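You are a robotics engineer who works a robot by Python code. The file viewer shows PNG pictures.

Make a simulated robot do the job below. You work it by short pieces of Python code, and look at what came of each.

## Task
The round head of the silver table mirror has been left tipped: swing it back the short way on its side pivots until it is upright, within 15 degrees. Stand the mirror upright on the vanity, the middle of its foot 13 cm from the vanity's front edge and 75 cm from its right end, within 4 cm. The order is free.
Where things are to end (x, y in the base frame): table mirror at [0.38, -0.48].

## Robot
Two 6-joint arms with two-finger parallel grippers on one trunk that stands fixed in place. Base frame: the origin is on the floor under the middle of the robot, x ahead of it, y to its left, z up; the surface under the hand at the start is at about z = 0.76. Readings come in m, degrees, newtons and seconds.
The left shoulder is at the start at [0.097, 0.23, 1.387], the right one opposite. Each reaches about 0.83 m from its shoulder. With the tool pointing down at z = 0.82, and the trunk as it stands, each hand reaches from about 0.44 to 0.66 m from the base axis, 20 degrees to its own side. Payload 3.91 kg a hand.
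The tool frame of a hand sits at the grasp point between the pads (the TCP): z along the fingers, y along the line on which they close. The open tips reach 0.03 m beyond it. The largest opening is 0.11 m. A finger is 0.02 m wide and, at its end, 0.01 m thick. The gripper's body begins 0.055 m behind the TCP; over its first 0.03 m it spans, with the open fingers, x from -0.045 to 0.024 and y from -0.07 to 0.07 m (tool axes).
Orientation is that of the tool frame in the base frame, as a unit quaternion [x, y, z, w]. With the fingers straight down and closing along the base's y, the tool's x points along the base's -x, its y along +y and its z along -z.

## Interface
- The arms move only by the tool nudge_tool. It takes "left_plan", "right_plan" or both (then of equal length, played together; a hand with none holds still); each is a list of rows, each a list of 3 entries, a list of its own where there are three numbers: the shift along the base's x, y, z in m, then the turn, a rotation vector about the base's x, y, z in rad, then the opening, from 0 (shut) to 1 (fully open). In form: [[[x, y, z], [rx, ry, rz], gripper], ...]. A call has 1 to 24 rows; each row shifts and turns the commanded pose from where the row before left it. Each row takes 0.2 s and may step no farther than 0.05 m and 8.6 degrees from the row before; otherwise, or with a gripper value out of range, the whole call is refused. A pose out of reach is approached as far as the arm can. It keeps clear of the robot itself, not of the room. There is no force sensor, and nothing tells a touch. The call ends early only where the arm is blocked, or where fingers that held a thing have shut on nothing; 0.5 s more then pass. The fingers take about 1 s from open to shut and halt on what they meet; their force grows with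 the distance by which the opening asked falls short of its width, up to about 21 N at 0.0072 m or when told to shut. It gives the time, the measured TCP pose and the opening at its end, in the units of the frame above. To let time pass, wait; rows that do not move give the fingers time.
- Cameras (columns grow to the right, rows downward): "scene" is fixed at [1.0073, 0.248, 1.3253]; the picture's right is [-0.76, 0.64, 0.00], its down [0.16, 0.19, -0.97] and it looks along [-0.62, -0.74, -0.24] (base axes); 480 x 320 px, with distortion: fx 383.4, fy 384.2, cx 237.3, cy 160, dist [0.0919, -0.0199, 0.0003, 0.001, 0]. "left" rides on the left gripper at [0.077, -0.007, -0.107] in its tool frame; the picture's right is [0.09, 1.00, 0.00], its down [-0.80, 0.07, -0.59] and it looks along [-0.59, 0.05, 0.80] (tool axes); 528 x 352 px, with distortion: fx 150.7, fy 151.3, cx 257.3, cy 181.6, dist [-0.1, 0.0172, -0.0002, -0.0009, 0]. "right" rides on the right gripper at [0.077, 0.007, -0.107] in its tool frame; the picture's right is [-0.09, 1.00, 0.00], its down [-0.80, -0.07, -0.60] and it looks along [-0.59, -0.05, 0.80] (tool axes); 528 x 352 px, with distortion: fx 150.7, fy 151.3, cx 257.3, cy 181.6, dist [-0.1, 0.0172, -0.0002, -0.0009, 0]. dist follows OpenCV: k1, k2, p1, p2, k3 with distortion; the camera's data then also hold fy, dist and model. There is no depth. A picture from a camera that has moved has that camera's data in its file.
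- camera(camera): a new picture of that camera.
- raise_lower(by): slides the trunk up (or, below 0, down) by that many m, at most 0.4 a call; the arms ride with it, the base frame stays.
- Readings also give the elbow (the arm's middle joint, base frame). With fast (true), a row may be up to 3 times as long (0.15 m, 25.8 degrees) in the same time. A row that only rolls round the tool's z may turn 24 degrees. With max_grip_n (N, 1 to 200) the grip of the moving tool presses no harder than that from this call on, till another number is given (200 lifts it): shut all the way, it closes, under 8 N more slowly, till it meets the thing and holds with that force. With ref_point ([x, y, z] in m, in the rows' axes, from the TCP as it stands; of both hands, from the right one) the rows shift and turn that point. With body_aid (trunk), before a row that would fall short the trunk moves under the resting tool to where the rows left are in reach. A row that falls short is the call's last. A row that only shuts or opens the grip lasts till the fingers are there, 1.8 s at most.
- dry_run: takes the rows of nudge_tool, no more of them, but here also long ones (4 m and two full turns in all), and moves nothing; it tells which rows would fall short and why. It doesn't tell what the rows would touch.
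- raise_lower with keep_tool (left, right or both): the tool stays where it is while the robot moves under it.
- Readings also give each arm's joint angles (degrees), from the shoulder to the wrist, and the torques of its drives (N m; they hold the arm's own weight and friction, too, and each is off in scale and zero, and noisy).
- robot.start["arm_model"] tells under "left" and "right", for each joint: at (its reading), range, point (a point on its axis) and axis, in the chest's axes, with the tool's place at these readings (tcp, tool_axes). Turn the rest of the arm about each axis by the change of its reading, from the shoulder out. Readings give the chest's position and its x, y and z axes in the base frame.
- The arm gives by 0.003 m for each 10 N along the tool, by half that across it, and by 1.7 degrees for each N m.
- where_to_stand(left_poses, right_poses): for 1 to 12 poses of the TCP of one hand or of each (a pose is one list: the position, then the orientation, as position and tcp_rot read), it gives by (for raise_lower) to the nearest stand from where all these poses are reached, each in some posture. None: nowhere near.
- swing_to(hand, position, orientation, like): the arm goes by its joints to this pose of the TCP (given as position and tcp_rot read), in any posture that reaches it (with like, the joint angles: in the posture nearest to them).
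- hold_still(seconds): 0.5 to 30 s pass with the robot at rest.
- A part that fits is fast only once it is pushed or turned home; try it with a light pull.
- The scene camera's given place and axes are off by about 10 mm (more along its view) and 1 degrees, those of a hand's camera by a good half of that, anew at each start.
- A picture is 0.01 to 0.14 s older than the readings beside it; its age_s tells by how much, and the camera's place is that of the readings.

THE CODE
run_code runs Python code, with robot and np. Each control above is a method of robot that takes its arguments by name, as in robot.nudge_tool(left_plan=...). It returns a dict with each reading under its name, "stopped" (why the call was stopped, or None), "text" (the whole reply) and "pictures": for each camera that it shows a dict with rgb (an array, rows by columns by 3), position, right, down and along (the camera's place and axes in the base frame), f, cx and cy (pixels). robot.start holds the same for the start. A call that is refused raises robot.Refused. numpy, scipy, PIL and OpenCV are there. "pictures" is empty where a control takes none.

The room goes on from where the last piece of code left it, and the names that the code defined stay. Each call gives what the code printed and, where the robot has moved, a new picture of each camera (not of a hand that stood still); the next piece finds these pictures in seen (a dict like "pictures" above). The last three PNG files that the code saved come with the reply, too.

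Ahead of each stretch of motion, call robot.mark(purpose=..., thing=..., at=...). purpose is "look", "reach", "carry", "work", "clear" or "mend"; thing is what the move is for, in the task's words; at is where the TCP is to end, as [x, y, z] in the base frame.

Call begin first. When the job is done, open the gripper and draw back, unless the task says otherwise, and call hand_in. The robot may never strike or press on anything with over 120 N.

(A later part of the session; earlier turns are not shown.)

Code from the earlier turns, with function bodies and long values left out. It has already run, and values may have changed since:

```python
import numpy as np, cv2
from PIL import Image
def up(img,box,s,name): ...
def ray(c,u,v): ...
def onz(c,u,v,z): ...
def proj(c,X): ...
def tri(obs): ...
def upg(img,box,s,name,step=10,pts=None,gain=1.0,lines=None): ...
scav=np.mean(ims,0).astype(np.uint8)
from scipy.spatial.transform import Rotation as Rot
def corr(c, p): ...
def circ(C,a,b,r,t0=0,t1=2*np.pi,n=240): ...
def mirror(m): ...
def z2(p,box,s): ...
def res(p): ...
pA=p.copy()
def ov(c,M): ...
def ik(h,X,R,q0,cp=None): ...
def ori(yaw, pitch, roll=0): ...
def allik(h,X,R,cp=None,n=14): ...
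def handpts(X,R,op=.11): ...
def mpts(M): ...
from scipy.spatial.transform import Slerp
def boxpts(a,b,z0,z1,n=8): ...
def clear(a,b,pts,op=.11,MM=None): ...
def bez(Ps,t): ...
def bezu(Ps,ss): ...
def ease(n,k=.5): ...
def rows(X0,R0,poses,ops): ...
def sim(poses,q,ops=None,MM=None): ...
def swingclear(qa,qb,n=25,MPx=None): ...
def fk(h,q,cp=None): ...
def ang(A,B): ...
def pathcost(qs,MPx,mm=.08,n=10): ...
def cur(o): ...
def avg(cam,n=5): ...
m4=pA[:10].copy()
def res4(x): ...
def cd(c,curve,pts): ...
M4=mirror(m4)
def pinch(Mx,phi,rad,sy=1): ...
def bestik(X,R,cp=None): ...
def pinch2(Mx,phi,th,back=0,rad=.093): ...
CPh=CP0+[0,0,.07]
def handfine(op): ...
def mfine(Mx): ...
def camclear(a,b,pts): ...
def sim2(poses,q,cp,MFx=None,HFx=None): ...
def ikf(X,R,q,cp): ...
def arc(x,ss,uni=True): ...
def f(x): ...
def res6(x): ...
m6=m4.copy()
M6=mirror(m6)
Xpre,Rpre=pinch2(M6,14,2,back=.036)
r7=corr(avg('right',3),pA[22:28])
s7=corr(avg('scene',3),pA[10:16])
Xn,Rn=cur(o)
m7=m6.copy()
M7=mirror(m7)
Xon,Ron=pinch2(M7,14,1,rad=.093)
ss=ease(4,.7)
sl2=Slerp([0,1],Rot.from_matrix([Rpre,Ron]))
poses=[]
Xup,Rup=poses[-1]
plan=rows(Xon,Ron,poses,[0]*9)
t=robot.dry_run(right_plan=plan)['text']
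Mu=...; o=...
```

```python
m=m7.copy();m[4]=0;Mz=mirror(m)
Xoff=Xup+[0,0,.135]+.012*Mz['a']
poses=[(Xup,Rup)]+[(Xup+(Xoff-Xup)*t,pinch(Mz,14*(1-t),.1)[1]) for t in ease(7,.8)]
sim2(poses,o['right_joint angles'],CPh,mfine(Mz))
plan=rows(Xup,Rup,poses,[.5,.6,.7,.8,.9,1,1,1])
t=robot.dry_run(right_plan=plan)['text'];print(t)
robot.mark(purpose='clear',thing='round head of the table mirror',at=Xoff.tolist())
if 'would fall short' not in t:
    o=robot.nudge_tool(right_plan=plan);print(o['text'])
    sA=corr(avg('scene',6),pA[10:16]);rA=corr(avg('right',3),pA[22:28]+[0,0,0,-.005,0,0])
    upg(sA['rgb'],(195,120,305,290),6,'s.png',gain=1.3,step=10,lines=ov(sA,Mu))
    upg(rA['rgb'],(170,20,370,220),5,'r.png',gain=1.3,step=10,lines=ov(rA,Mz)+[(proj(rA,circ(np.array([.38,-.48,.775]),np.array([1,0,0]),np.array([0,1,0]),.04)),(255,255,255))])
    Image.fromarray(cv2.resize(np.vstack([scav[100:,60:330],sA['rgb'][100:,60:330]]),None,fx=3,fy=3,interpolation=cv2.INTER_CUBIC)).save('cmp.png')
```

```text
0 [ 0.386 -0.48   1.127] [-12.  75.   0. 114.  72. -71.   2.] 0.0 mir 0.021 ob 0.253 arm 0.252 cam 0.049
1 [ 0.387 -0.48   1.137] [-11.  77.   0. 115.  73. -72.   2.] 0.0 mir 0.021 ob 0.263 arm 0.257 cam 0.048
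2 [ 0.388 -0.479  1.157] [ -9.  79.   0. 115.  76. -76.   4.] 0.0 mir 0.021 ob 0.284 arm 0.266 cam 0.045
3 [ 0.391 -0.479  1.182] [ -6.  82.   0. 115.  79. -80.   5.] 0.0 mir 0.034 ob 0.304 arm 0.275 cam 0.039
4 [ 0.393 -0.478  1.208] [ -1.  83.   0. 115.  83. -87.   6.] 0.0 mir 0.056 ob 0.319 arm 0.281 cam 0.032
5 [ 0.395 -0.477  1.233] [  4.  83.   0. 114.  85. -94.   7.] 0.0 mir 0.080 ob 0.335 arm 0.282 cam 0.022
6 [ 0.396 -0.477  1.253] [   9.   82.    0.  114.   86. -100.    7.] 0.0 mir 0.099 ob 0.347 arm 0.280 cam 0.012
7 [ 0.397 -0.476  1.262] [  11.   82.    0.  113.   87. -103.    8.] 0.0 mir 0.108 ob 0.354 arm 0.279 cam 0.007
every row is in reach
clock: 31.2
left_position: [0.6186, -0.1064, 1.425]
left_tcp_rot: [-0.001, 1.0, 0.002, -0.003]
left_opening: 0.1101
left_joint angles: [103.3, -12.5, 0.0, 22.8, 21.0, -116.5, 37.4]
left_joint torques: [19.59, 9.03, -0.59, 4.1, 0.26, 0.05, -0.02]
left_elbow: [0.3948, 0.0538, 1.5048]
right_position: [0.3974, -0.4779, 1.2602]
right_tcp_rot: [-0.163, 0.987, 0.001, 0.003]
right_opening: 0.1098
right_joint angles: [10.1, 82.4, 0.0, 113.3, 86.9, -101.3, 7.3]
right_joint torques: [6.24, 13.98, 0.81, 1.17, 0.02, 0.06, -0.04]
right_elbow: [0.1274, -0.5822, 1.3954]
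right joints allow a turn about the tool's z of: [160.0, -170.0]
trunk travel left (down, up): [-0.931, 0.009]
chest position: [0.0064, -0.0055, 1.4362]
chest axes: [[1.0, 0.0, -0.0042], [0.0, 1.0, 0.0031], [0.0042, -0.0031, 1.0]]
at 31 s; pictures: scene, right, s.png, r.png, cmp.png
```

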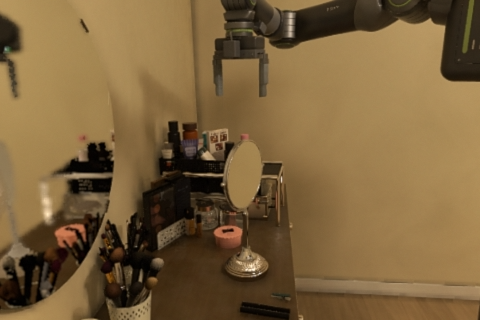

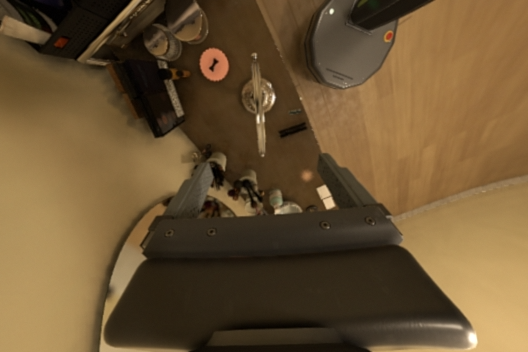

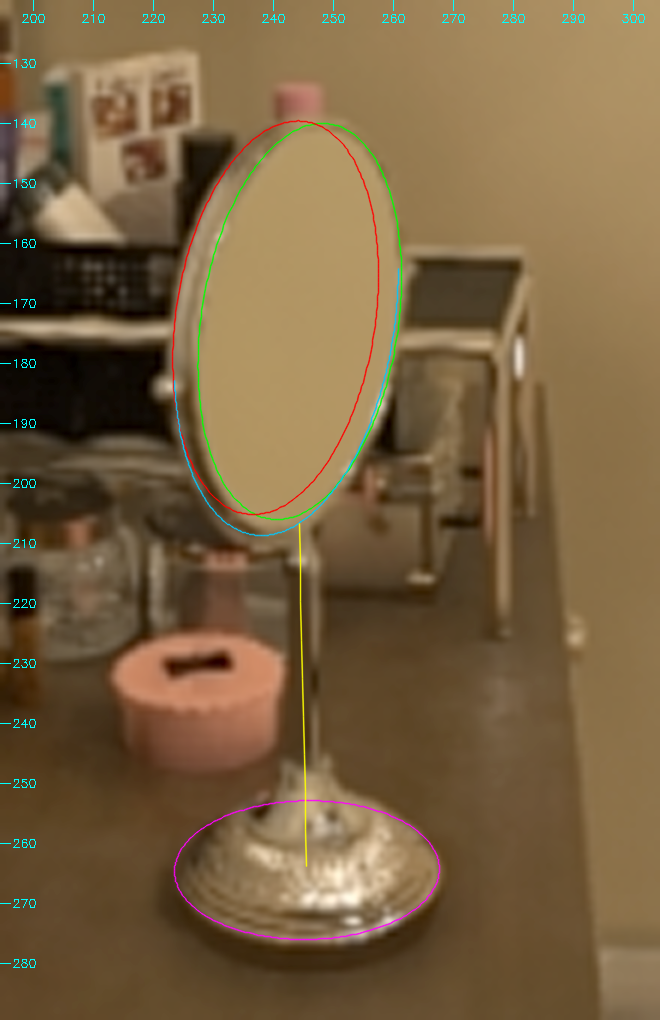

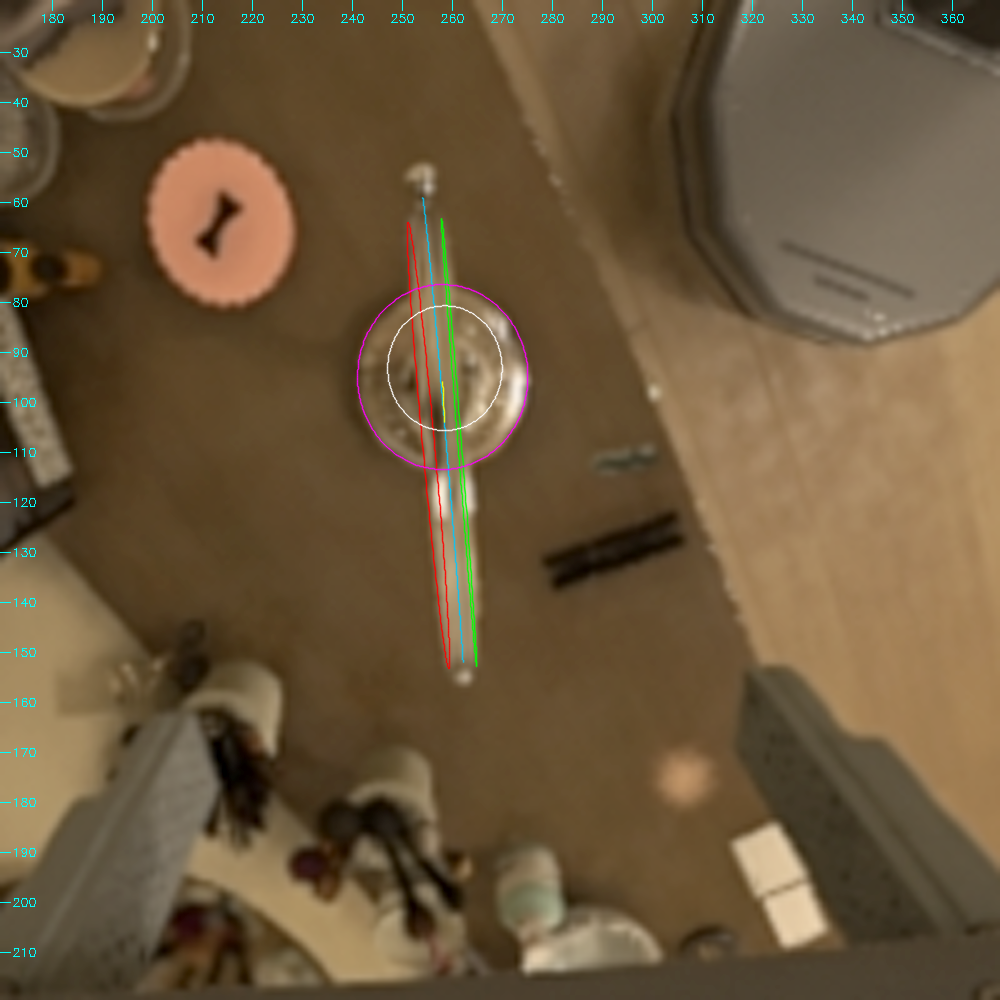

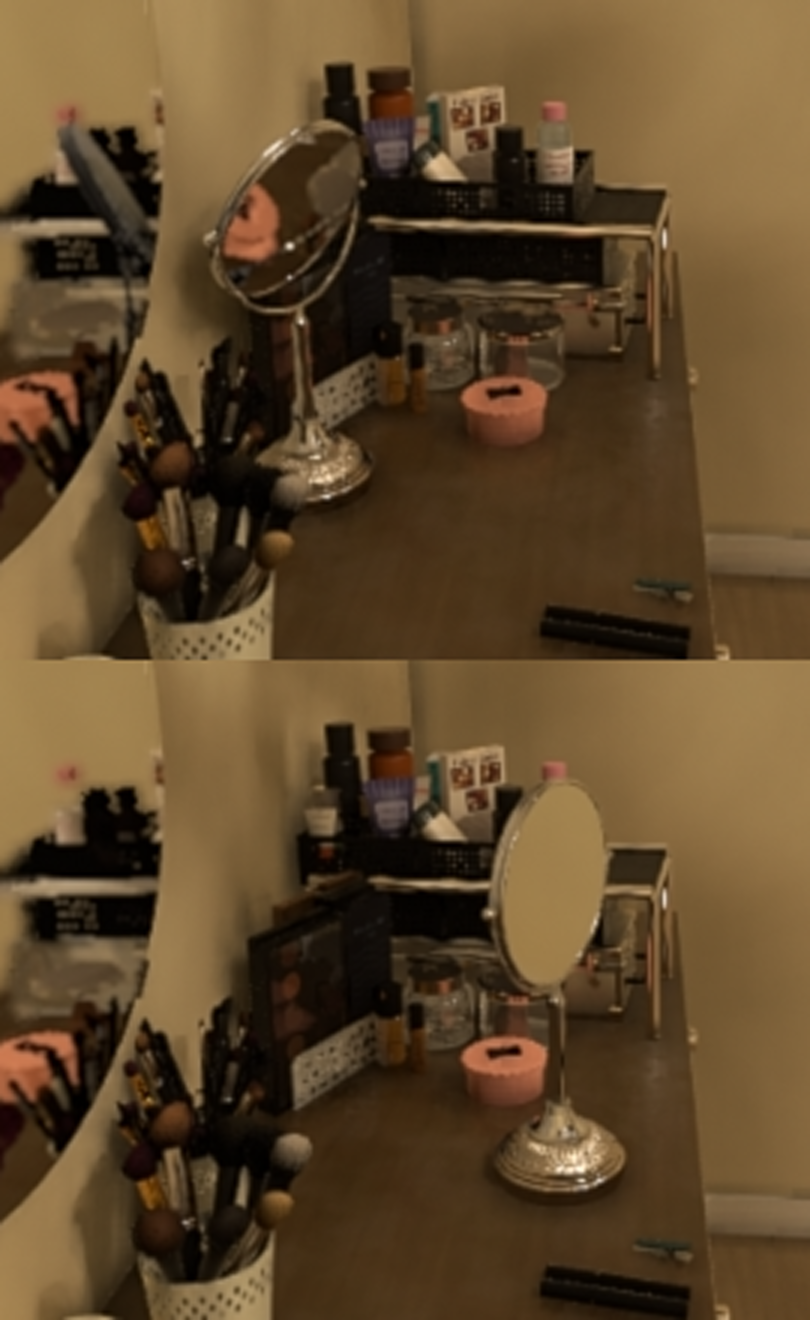

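Request:
hand_in()

```text
Handed in.
```

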